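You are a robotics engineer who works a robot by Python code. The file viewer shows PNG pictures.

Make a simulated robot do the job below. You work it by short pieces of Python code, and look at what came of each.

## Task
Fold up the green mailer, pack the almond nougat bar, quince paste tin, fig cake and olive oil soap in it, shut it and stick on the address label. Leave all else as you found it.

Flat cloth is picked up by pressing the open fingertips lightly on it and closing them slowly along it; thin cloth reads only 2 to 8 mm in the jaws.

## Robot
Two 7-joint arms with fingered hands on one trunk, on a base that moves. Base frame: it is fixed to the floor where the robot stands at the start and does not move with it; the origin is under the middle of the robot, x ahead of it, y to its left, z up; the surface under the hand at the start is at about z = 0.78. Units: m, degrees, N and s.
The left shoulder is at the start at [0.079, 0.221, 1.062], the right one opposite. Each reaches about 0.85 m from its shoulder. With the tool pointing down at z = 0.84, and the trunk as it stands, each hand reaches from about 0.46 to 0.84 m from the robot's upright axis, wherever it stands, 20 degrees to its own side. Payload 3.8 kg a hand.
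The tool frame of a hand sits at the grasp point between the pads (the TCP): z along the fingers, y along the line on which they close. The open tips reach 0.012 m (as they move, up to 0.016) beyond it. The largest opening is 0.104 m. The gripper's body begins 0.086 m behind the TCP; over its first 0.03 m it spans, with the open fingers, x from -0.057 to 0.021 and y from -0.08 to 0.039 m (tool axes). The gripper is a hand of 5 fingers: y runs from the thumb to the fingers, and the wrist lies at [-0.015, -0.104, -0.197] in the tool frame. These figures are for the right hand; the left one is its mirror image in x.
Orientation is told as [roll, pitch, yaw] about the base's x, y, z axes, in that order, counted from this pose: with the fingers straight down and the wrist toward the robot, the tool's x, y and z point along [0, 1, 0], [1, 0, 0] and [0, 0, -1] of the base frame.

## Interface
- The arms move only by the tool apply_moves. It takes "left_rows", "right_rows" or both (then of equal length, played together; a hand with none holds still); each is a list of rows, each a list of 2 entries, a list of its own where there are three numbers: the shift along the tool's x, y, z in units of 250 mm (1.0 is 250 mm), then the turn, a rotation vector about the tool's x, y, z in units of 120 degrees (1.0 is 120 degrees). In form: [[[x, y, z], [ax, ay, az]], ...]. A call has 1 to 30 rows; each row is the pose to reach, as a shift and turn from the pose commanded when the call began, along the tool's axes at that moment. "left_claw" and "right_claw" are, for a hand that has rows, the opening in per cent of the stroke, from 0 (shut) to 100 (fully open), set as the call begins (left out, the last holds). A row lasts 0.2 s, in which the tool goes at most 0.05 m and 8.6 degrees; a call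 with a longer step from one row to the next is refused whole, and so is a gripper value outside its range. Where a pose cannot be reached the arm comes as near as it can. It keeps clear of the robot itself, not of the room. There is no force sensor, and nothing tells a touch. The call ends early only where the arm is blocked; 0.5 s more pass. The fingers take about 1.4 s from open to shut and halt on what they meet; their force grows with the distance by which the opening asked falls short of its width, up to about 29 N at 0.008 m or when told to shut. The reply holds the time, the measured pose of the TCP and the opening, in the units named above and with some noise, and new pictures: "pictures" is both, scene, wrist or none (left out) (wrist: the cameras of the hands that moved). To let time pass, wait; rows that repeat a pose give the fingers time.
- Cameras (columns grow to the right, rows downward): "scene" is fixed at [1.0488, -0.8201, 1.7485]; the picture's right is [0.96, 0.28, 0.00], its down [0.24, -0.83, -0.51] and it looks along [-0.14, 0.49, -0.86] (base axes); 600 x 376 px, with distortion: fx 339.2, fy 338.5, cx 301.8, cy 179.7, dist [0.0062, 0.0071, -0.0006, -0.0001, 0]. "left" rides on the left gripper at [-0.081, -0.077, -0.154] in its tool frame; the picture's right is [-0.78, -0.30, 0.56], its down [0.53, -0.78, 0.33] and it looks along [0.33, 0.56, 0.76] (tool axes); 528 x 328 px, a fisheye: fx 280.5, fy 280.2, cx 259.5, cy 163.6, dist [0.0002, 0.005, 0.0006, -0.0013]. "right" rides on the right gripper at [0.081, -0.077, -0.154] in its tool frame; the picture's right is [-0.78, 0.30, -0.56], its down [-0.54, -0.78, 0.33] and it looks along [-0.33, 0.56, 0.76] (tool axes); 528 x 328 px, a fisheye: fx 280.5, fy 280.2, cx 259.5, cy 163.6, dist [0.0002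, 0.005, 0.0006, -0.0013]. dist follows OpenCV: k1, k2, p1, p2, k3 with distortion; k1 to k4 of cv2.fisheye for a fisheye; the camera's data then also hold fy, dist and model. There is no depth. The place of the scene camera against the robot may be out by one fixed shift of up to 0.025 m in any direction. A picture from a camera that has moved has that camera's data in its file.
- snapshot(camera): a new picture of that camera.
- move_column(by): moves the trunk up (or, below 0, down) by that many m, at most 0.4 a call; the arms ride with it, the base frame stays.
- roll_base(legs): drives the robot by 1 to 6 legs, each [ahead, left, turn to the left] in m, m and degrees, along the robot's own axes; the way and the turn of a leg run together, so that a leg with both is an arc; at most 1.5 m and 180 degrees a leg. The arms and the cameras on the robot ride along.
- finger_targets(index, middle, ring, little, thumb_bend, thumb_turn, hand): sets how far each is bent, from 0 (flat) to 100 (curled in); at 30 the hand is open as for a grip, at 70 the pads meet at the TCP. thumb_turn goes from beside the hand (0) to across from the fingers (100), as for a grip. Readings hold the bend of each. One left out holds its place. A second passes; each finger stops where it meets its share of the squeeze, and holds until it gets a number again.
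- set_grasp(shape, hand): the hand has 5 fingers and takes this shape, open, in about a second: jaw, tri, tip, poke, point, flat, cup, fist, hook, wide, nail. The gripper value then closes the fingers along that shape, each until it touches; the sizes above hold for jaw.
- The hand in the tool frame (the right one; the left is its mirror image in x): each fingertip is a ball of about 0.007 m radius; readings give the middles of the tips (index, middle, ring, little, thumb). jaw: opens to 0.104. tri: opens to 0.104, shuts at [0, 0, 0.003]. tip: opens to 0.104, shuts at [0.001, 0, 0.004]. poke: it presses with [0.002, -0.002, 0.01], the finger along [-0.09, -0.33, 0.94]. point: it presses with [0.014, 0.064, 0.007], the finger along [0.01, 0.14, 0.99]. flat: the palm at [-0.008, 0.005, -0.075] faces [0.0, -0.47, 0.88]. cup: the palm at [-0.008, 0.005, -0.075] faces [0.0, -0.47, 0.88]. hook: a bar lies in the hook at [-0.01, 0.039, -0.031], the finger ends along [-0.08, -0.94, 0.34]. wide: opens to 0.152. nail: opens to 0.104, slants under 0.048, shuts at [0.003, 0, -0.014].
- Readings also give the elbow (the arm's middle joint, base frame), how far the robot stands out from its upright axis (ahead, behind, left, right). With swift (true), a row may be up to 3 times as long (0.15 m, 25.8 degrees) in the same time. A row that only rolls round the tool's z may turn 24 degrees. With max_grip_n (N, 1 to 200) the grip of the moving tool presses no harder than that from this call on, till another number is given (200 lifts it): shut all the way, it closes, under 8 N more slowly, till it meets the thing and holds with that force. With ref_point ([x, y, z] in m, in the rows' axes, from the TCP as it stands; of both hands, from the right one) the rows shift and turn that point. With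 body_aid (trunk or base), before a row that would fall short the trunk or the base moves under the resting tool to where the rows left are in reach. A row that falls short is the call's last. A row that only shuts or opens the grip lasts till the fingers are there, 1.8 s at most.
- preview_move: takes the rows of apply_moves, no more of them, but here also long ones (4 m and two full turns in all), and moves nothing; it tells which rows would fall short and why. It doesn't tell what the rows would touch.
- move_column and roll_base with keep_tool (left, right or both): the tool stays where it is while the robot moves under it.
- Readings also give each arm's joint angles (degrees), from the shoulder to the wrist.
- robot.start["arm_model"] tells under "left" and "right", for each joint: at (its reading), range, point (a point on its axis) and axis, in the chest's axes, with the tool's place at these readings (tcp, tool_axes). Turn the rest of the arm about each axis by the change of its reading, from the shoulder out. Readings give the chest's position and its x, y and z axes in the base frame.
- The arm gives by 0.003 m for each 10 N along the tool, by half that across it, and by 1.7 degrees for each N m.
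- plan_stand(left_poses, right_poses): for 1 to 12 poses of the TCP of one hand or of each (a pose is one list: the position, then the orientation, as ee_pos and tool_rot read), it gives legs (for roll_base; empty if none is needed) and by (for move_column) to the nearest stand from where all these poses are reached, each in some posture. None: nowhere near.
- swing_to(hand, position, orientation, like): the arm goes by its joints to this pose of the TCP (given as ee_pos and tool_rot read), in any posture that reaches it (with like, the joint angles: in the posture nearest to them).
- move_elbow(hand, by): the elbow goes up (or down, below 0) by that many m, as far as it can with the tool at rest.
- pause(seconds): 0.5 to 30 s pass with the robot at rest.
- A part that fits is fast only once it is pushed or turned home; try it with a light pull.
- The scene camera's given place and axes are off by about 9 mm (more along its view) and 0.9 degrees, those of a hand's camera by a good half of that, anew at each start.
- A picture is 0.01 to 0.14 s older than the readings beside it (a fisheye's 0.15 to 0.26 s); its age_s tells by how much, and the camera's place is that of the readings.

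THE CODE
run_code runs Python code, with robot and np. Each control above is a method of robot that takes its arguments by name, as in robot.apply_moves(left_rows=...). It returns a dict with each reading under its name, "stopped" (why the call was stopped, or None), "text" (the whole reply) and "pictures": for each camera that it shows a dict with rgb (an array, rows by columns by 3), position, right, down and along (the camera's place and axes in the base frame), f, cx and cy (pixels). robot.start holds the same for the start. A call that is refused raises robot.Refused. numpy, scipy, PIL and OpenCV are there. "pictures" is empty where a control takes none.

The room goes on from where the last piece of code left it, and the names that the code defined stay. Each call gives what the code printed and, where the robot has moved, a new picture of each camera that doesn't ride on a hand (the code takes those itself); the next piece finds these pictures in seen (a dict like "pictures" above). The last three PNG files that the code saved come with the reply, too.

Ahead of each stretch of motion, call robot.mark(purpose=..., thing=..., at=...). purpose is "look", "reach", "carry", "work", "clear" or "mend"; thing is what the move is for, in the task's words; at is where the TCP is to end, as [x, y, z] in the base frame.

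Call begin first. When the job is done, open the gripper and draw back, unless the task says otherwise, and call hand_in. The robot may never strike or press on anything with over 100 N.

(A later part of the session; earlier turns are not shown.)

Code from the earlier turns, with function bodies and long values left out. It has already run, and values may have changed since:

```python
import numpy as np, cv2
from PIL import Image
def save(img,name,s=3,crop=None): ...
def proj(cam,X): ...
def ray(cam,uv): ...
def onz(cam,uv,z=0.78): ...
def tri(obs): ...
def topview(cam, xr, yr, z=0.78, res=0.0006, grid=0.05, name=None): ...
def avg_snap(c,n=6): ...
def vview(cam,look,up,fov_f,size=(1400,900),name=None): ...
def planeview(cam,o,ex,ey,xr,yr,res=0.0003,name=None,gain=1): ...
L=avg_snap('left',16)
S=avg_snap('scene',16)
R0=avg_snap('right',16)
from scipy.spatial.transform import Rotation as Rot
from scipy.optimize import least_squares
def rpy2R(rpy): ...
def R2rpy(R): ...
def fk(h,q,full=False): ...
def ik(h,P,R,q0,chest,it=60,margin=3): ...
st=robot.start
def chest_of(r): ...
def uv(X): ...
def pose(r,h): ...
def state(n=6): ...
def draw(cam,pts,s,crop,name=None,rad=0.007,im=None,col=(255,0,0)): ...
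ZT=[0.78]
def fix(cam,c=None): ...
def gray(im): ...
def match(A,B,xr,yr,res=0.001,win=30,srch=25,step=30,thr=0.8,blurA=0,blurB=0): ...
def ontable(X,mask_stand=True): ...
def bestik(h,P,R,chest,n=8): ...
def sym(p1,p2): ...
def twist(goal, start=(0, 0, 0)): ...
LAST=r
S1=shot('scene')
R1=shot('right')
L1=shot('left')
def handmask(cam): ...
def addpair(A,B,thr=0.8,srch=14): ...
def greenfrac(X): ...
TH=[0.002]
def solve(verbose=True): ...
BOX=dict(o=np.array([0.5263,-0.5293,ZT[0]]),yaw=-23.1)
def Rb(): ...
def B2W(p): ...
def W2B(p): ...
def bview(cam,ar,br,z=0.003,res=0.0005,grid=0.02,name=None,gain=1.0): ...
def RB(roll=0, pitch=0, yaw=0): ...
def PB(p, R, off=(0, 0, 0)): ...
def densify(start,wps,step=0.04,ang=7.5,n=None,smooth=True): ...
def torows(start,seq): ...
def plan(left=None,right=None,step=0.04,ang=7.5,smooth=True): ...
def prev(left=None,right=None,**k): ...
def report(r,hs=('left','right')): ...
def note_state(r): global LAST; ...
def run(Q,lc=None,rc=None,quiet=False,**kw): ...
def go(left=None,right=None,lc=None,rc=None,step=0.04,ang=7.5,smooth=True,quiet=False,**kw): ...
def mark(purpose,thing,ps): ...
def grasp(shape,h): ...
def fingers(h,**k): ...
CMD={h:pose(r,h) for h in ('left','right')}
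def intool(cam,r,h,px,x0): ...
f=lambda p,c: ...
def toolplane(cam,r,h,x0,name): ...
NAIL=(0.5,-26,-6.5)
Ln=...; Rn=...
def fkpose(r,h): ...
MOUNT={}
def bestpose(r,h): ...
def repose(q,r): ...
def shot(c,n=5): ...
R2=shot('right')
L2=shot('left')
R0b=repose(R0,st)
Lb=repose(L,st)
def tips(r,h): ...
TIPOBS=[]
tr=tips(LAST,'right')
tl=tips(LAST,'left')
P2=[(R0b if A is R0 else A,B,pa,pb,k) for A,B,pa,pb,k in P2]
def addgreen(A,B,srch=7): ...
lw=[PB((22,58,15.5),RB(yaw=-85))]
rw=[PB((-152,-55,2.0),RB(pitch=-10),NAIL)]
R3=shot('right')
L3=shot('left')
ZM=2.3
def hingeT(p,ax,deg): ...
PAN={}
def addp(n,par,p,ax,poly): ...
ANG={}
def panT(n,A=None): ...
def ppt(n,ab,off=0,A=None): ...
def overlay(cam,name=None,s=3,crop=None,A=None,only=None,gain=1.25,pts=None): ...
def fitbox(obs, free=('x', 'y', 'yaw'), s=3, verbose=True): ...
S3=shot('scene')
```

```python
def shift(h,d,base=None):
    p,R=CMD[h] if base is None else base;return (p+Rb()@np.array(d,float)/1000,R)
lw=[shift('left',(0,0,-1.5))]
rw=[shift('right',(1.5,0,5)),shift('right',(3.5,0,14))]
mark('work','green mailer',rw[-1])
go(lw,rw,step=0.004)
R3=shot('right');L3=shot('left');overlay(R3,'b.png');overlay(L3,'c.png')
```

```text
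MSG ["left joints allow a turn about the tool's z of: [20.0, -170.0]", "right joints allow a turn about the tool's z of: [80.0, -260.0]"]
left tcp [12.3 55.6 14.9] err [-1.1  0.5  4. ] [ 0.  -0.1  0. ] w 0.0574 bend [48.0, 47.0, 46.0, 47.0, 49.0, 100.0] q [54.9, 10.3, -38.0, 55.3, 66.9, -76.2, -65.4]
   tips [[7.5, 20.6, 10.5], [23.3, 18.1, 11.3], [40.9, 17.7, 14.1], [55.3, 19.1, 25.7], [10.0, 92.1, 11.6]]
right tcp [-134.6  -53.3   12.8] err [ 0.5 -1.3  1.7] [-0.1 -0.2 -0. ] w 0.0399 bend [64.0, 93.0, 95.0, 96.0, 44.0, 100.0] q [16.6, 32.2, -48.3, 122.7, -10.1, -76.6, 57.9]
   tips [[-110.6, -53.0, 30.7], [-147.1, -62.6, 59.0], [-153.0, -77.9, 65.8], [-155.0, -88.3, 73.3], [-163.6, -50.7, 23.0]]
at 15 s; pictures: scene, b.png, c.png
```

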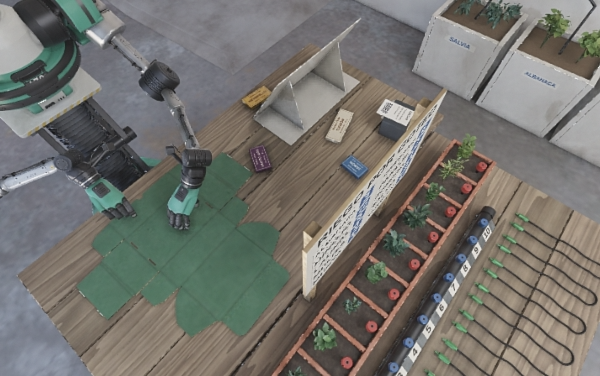

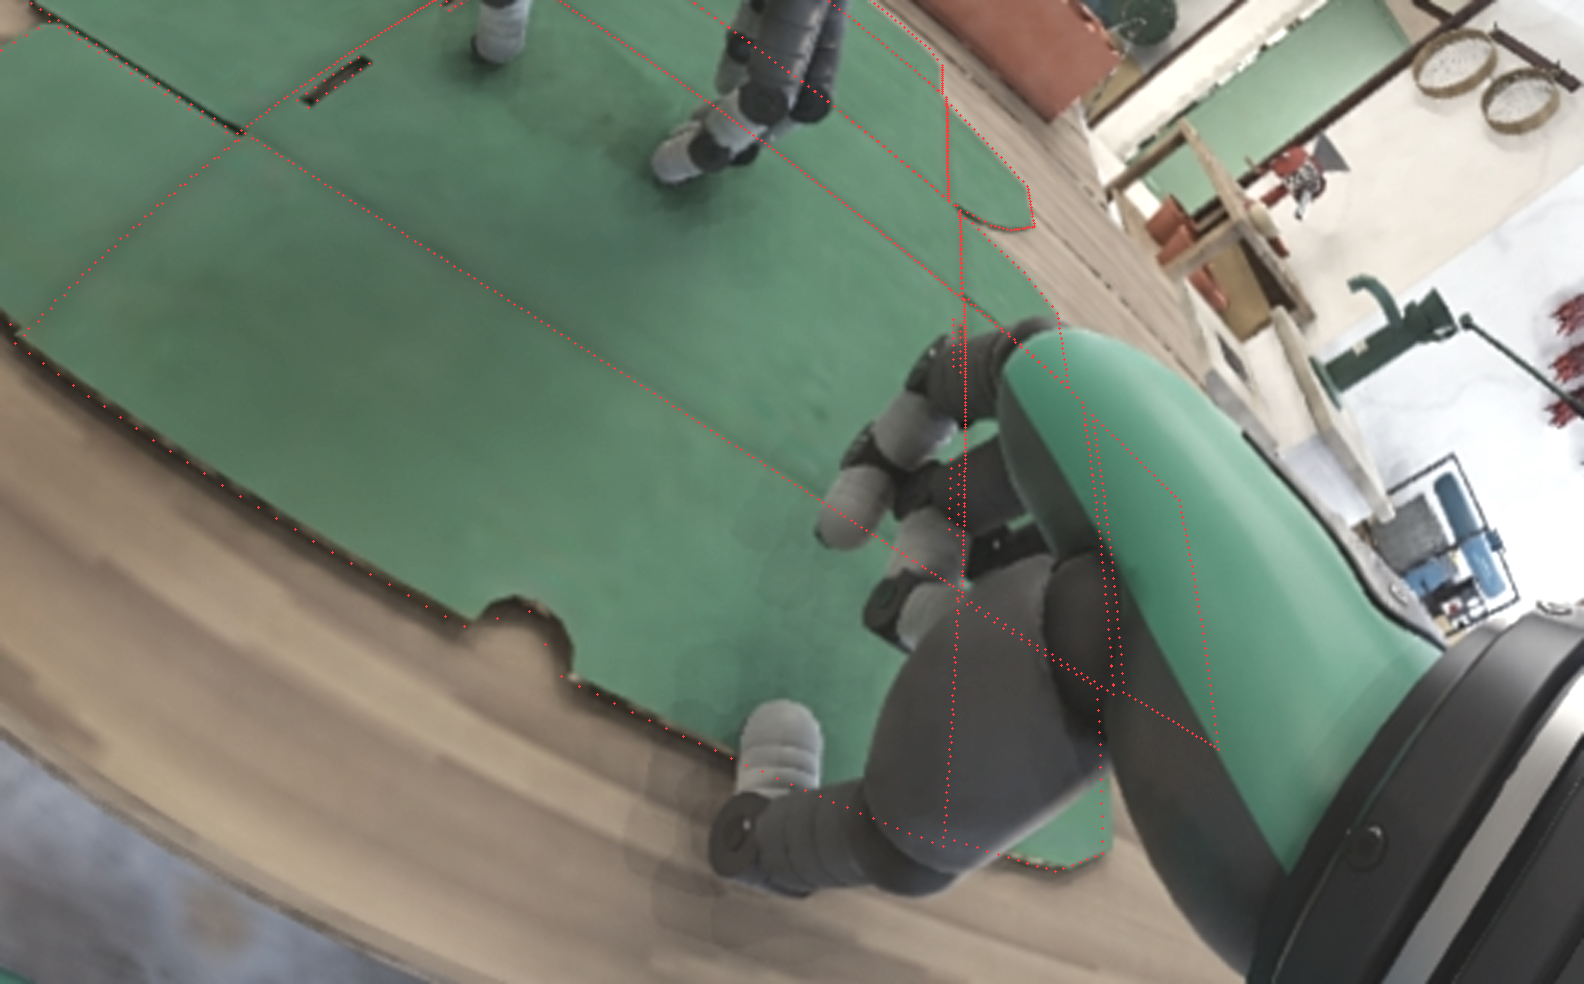

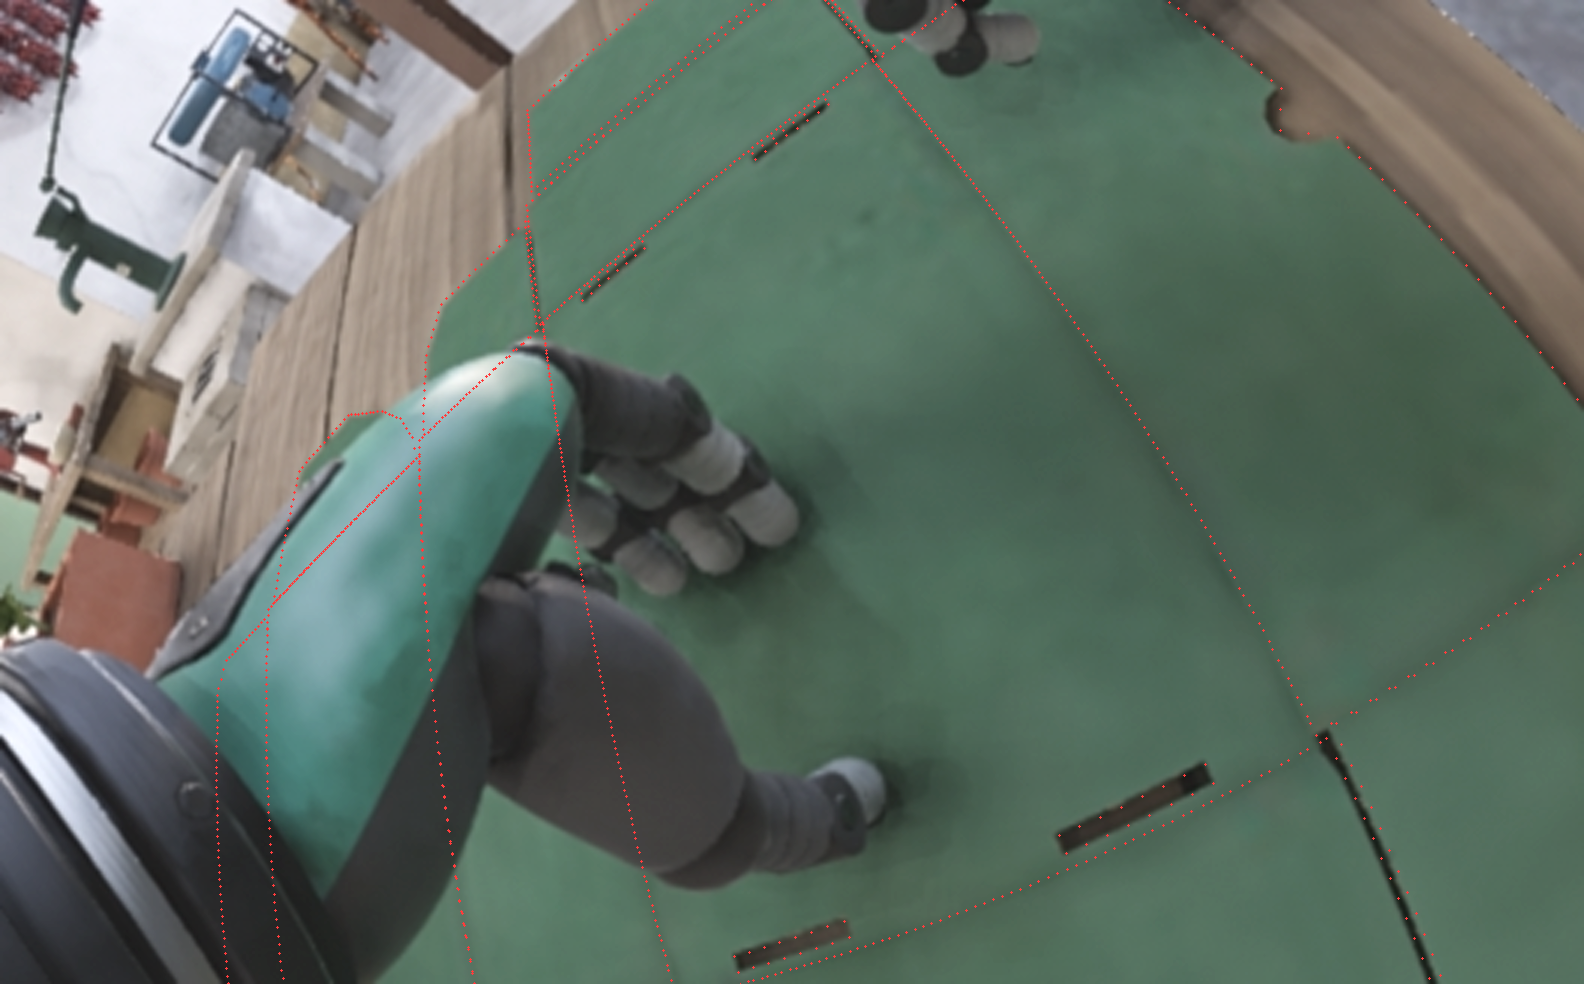

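```python
save(R3['rgb'],'a.png',8,(100,160,300,290))
rw=[shift('right',(-11,0,-8)),shift('right',(-11,0,-17.5))]
mark('mend','green mailer',rw[-1])
go(None,rw,step=0.006)
R4=shot('right');save(R4['rgb'],'b.png',8,(100,160,300,290))
```

```text
MSG ["right joints allow a turn about the tool's z of: [90.0, -260.0]"]
right tcp [-148.2  -54.3   -3.8] err [-2.  -2.3  2.6] [-0.1 -0.2 -0. ] w 0.0399 bend [64.0, 93.0, 95.0, 96.0, 45.0, 100.0] q [14.0, 33.0, -49.1, 122.6, -12.7, -74.7, 59.7]
   tips [[-123.4, -53.8, 14.7], [-159.9, -63.5, 43.0], [-165.8, -78.8, 49.8], [-167.8, -89.2, 57.3], [-176.4, -51.5, 7.0]]
at 16 s; pictures: scene, a.png, b.png
```

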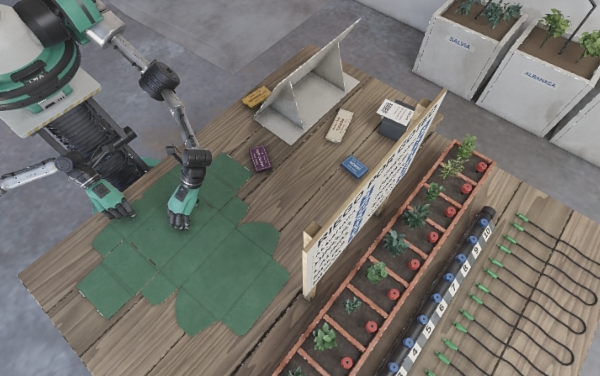

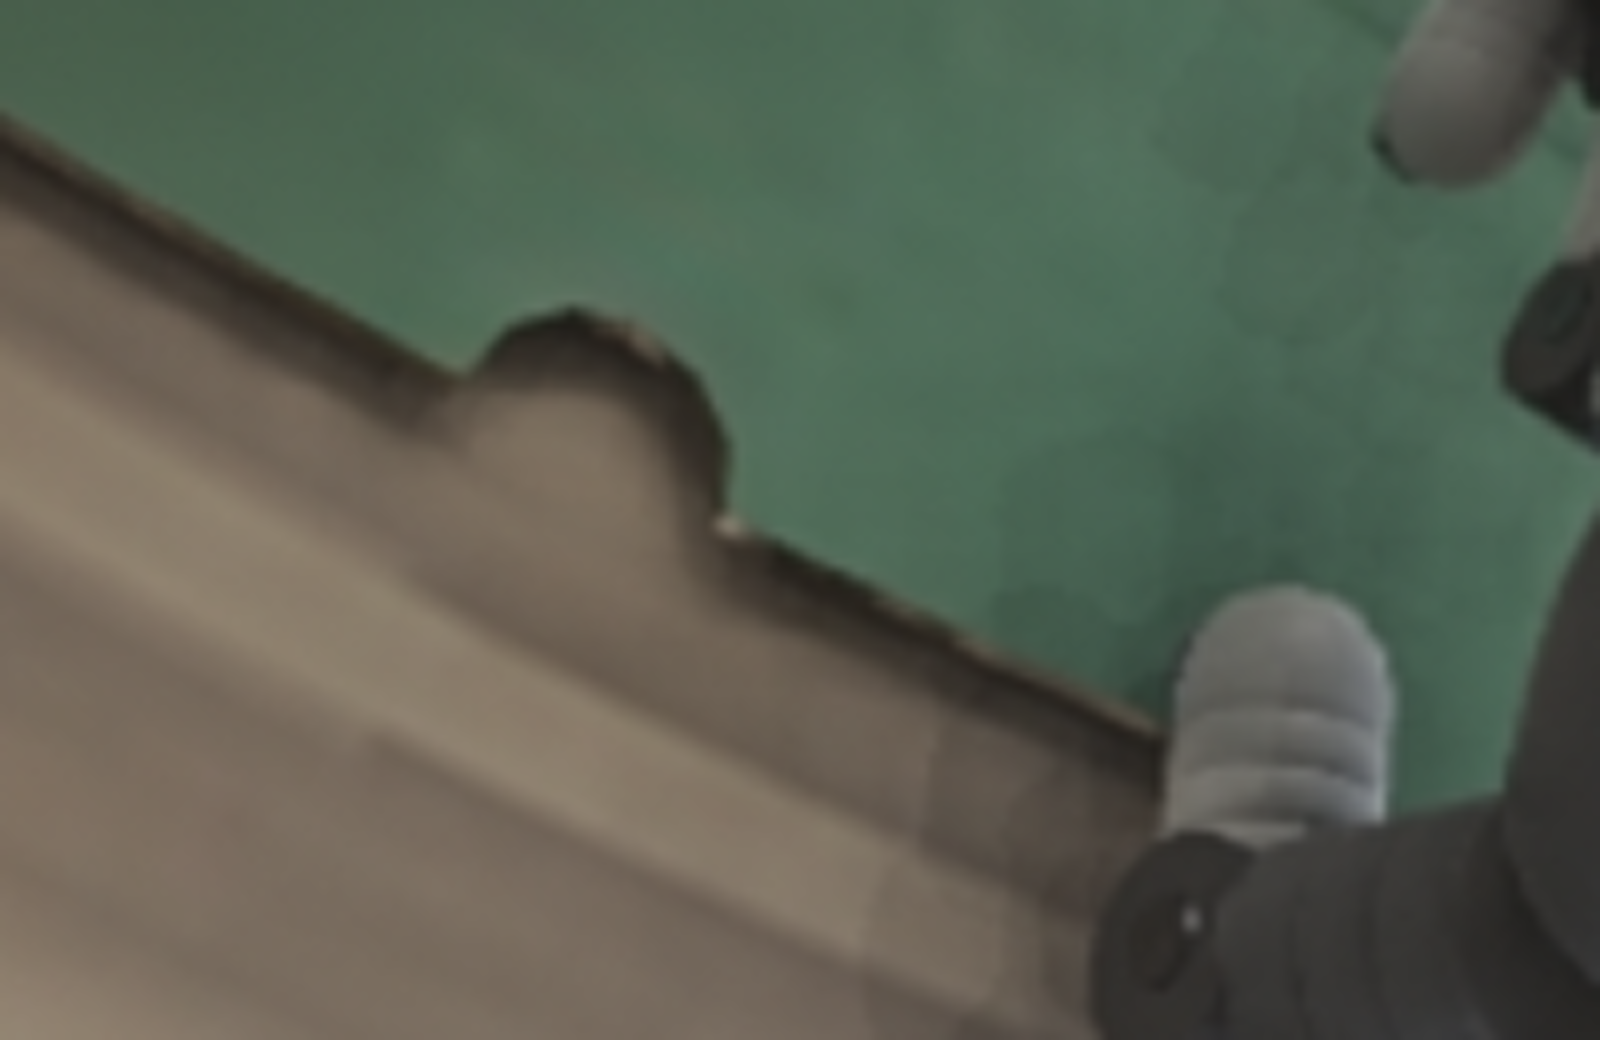

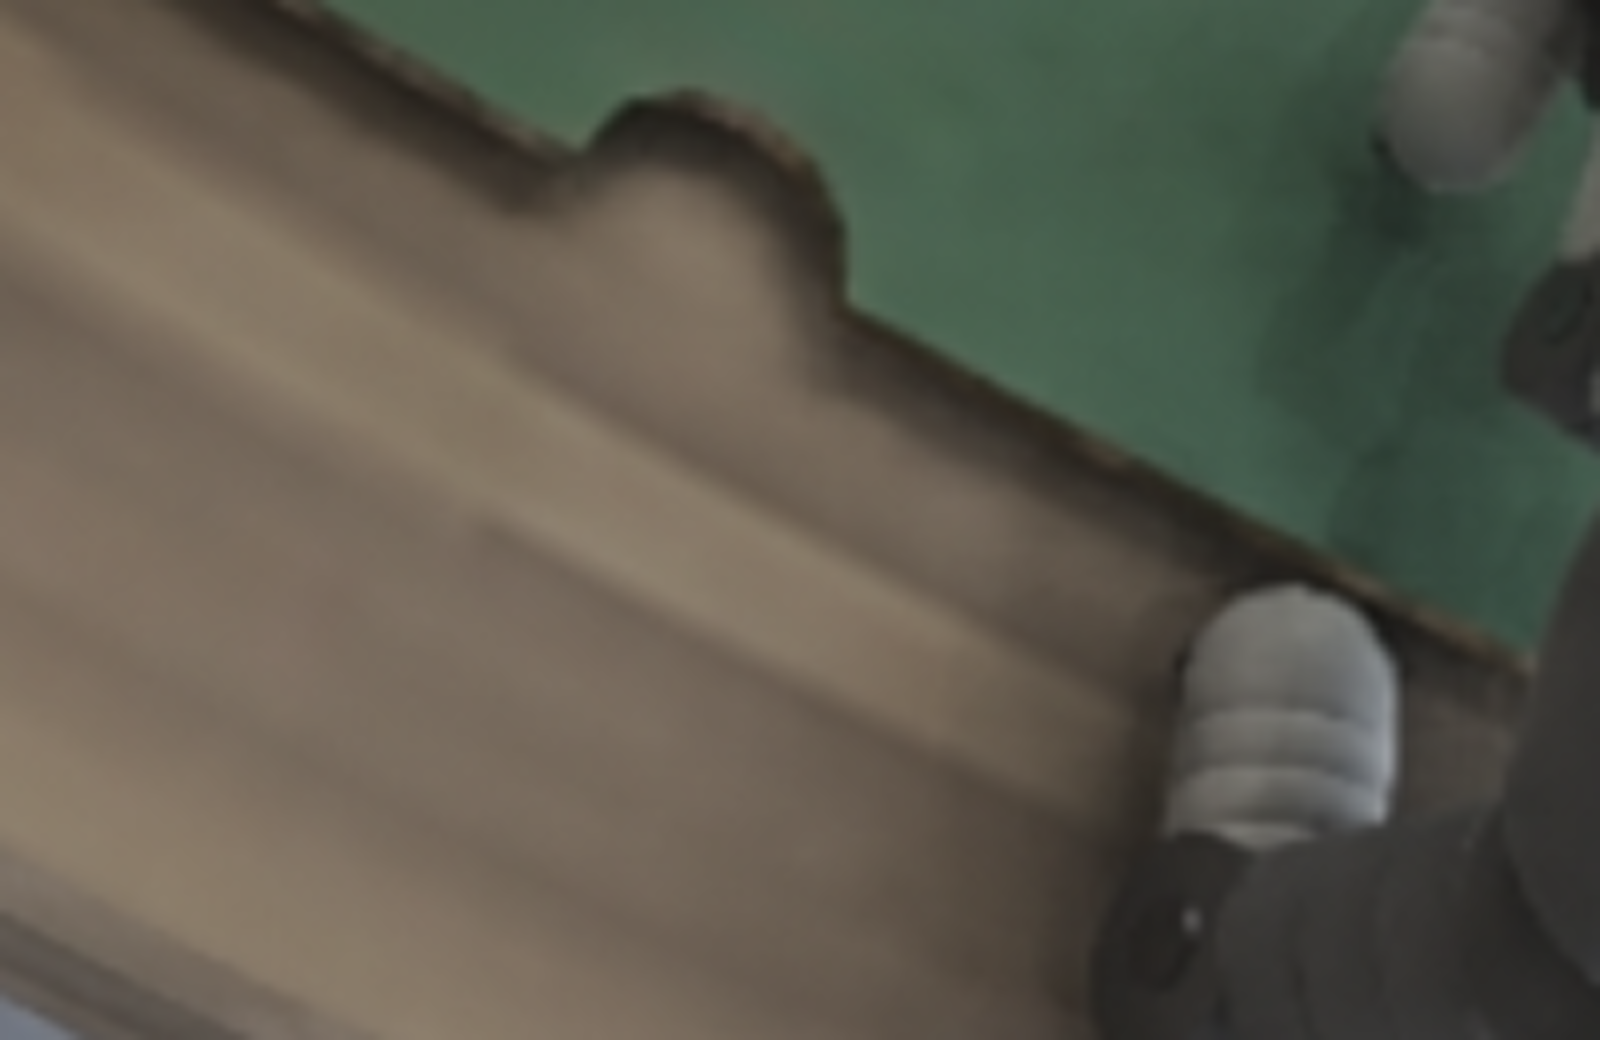

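```python
L4=shot('left')
fitbox([(R4,'F',(-163,11),(575,155),8,(100,160)),(R4,'F',(-163,-11),(848,300),8,(100,160))],free=('F',))
overlay(R4,'a.png');overlay(L4,'b.png')
```

```text
{'F': 1.3} res px [0.0, -0.6, -1.0, -0.2]
at 16 s; pictures: a.png, b.png
```

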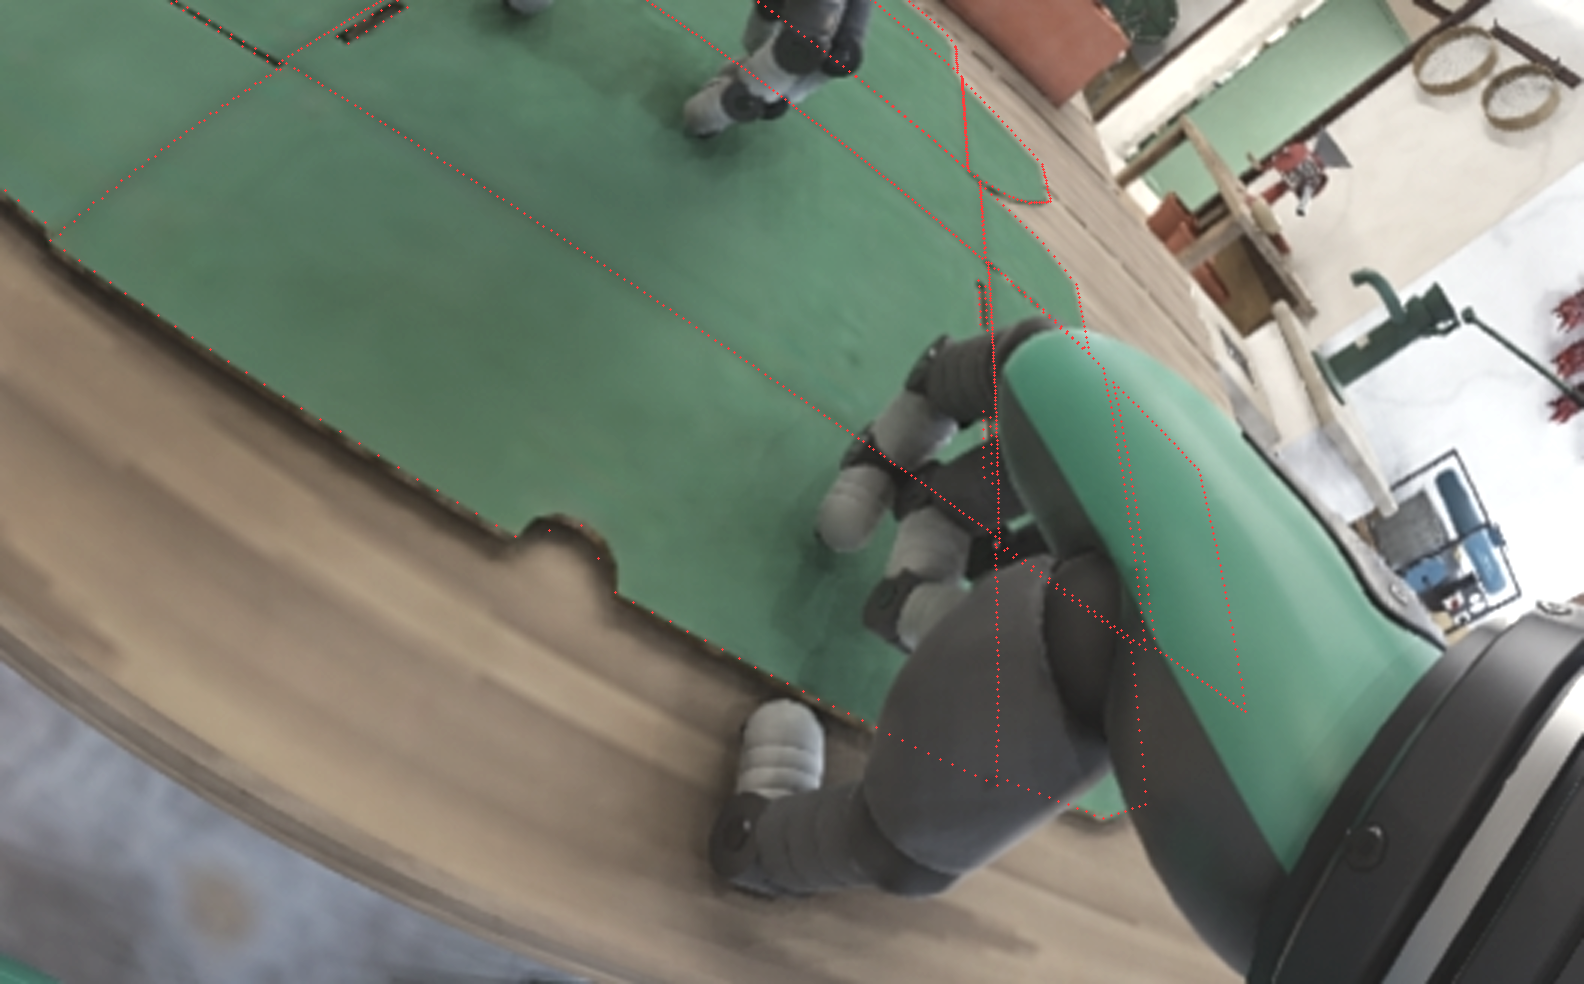

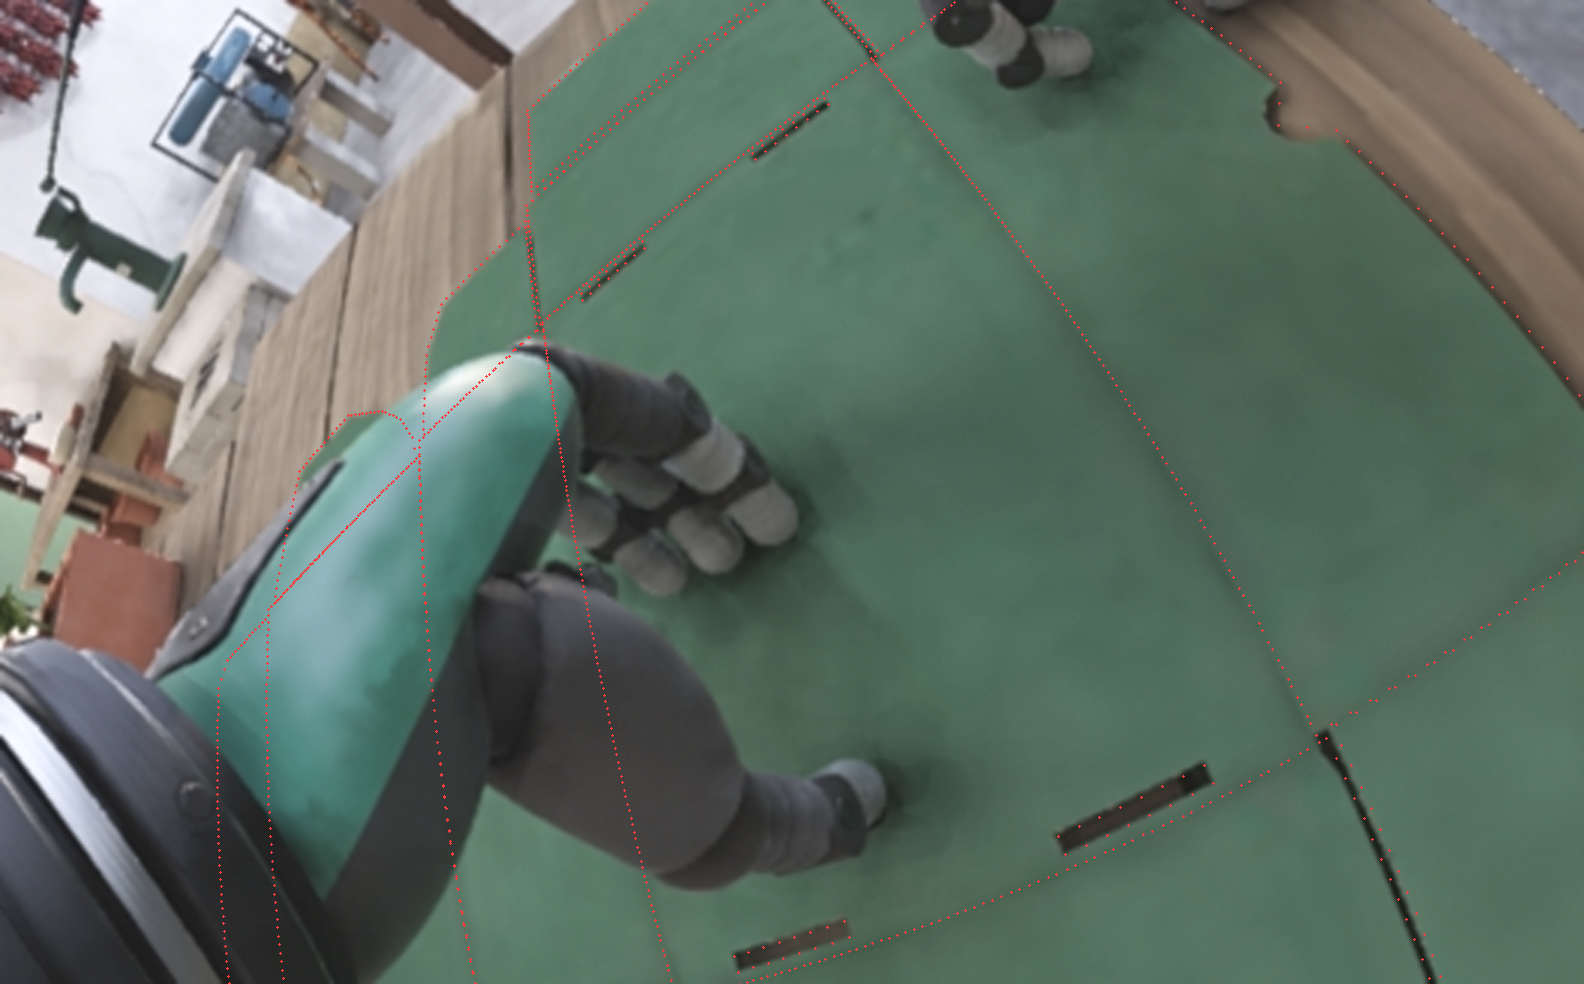

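```python
TH_N=np.array([0.5,-26.8,-14.6])
# re-sync my record of the commanded right pose with the small steady offset seen in free air
OFF={'left':np.array([-1.2,0.3,1.7]),'right':np.array([-0.3,-1.3,1.7])}
for h in CMD: CMD[h]=shift(h,OFF[h])
print(W2B(CMD['right'][0]+CMD['right'][1]@TH_N/1000)*1000)
def edgept(phi):return np.array([-79.5-83.5*np.cos(np.radians(phi)),0,2.3+83.5*np.sin(np.radians(phi))])
rw=[PB((-170.0,-51,7.5),RB(pitch=-10),TH_N)]
for k,phi in enumerate((4,8,12,16)):
    e=edgept(phi);rw.append(PB((e[0]-6.0+0.4*k,-51,e[2]+3.0-0.3*k),RB(pitch=-12-2.5*k),TH_N))
mark('work','green mailer',rw[-1])
go(None,rw,step=0.005)
R4=shot('right');L4=shot('left');ANG['F']=16;overlay(R4,'a.png');overlay(L4,'b.png')
```

```text
[-175.33002074  -51.53271572    4.9826944 ]
MSG ["right joints allow a turn about the tool's z of: [90.0, -300.0]"]
right tcp [-134.5  -51.8   21.7] err [-0.1 -0.3 -0.9] [-0.  -0.1 -0.1] w 0.04 bend [64.0, 93.0, 95.0, 96.0, 43.0, 100.0] q [13.1, 35.6, -50.7, 125.2, -21.4, -69.2, 62.9]
   tips [[-114.3, -50.0, 43.4], [-154.5, -61.3, 65.3], [-160.8, -76.8, 71.2], [-163.5, -87.3, 78.3], [-166.8, -49.6, 26.2]]
at 19 s; pictures: scene, a.png, b.png
```

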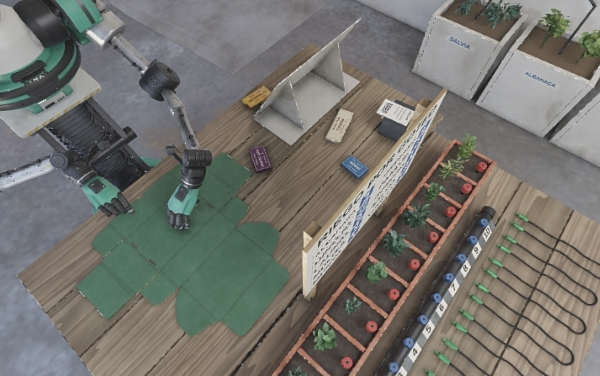

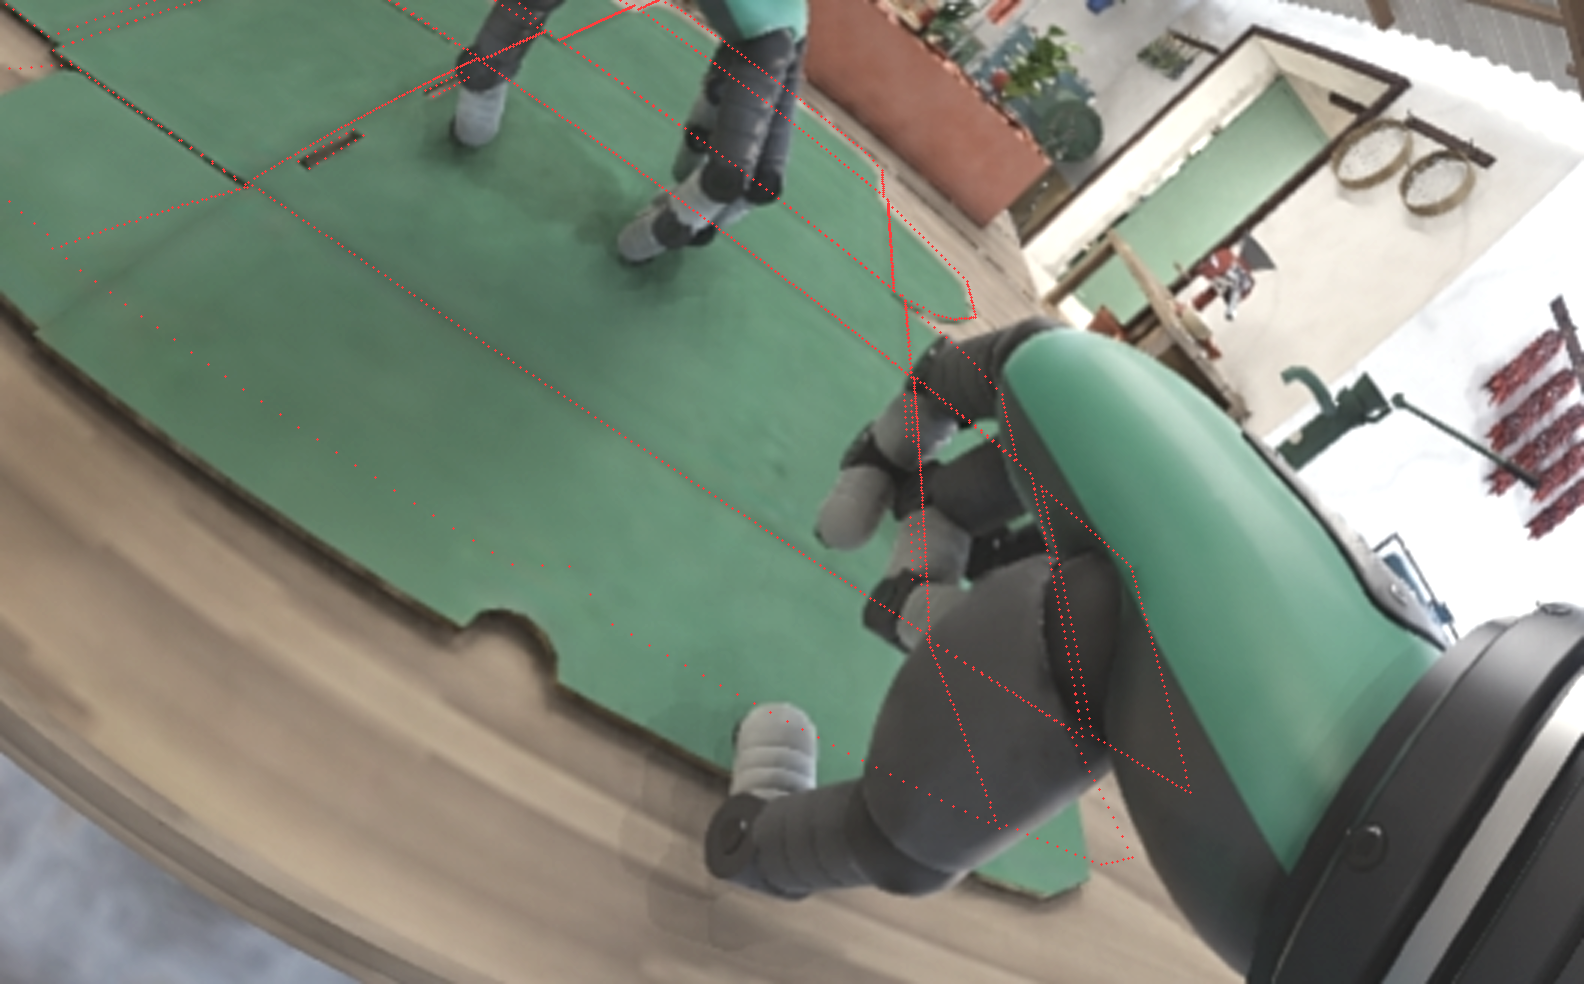

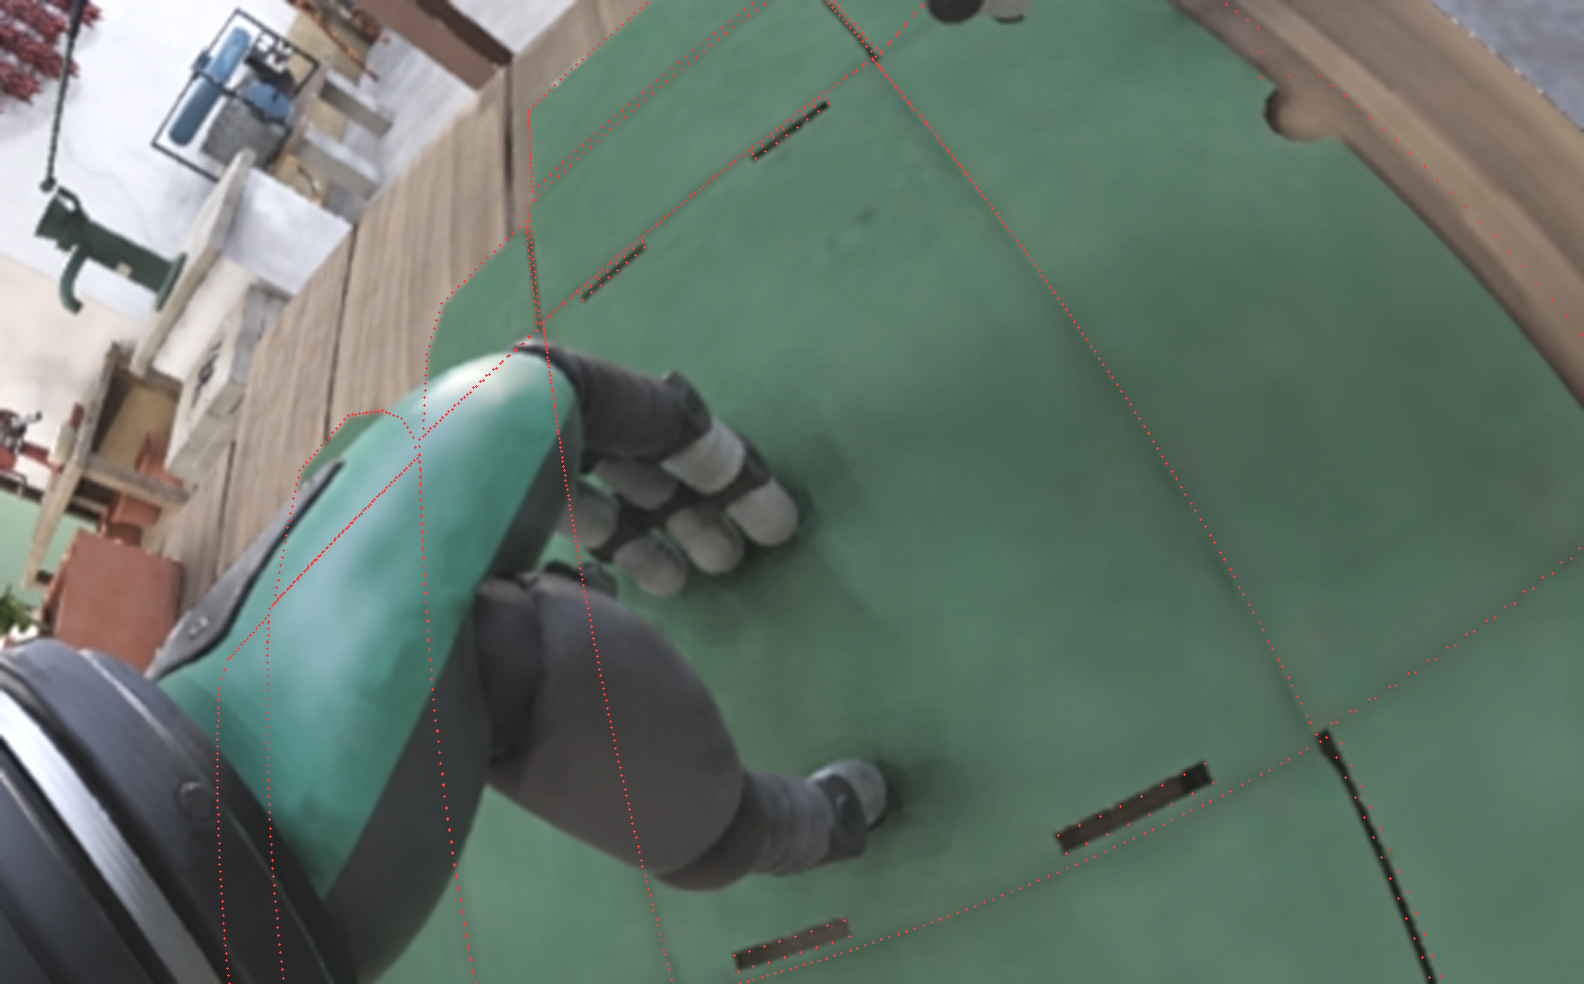

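```python
ANG['F']=1.3
b0=28
rw=[PB((-180,-10,24),RB(pitch=-12),TH_N),PB((-179,b0,13),RB(pitch=-8),TH_N),PB((-177,b0,6.5),RB(pitch=-8),TH_N)]
mark('mend','green mailer',rw[-1])
r=prev([shift('left',(0,0,-1.5))],rw)
go([shift('left',(0,0,-1.5))],rw,step=0.02)
rw=[PB((-166,b0,6.5),RB(pitch=-8),TH_N)]
for k,phi in enumerate((4,8,12,16)):
    e=edgept(phi);rw.append(PB((e[0]-2.5+0.3*k,b0,e[2]+1.5-0.3*k),RB(pitch=-9-2.5*k),TH_N))
mark('work','green mailer',rw[-1])
go(None,rw,step=0.005)
R4=shot('right');L4=shot('left');overlay(R4,'a.png');overlay(L4,'b.png')
```

```text
3 rows: every row is in reach
left fingertips at the last pose, as now bent (base frame): [[0.551, -0.517, 0.786], [0.567, -0.524, 0.786], [0.582, -0.53, 0.79], [0.596, -0.533, 0.801], [0.579, -0.45, 0.786]]
right fingertips at the last pose, as now bent (base frame): [[0.432, -0.461, 0.793], [0.395, -0.458, 0.822], [0.386, -0.471, 0.829], [0.38, -0.481, 0.836], [0.381, -0.441, 0.786]]
MSG ["left joints allow a turn about the tool's z of: [20.0, -170.0]", "right joints allow a turn about the tool's z of: [70.0, -250.0]"]
left tcp [12.3 55.1 14.8] err [ 0.1 -0.3  3.7] [-0.1 -0.2  0.1] w 0.0577 bend [48.0, 47.0, 46.0, 47.0, 49.0, 100.0] q [55.0, 10.1, -38.0, 54.9, 66.8, -76.0, -65.6]
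   tips [[7.9, 19.6, 11.5], [24.0, 17.1, 11.6], [41.6, 16.8, 14.5], [55.9, 18.1, 26.1], [10.5, 91.3, 12.1]]
right tcp [-150.2   26.9   -3.7] err [-1.8 -0.6  0.5] [-0.4  0.1 -0.2] w 0.04 bend [64.0, 93.0, 95.0, 96.0, 43.0, 100.0] q [19.0, 19.8, -55.7, 115.0, -15.9, -80.4, 57.4]
   tips [[-125.0, 27.4, 13.4], [-159.9, 16.4, 43.1], [-164.9, 1.0, 50.2], [-166.2, -9.5, 57.8], [-180.2, 27.8, 7.9]]
MSG ["right joints allow a turn about the tool's z of: [70.0, -270.0]"]
right tcp [-132.5   29.    20.2] err [-1.   1.5  0.7] [ 0.  -0.1  0. ] w 0.0404 bend [64.0, 93.0, 95.0, 96.0, 43.0, 100.0] q [19.0, 20.5, -57.0, 116.2, -23.8, -76.7, 60.2]
   tips [[-110.6, 30.0, 39.6], [-149.6, 18.8, 63.6], [-155.5, 3.3, 69.8], [-157.8, -7.2, 77.0], [-164.7, 30.3, 26.7]]
at 22 s; pictures: scene, a.png, b.png
```

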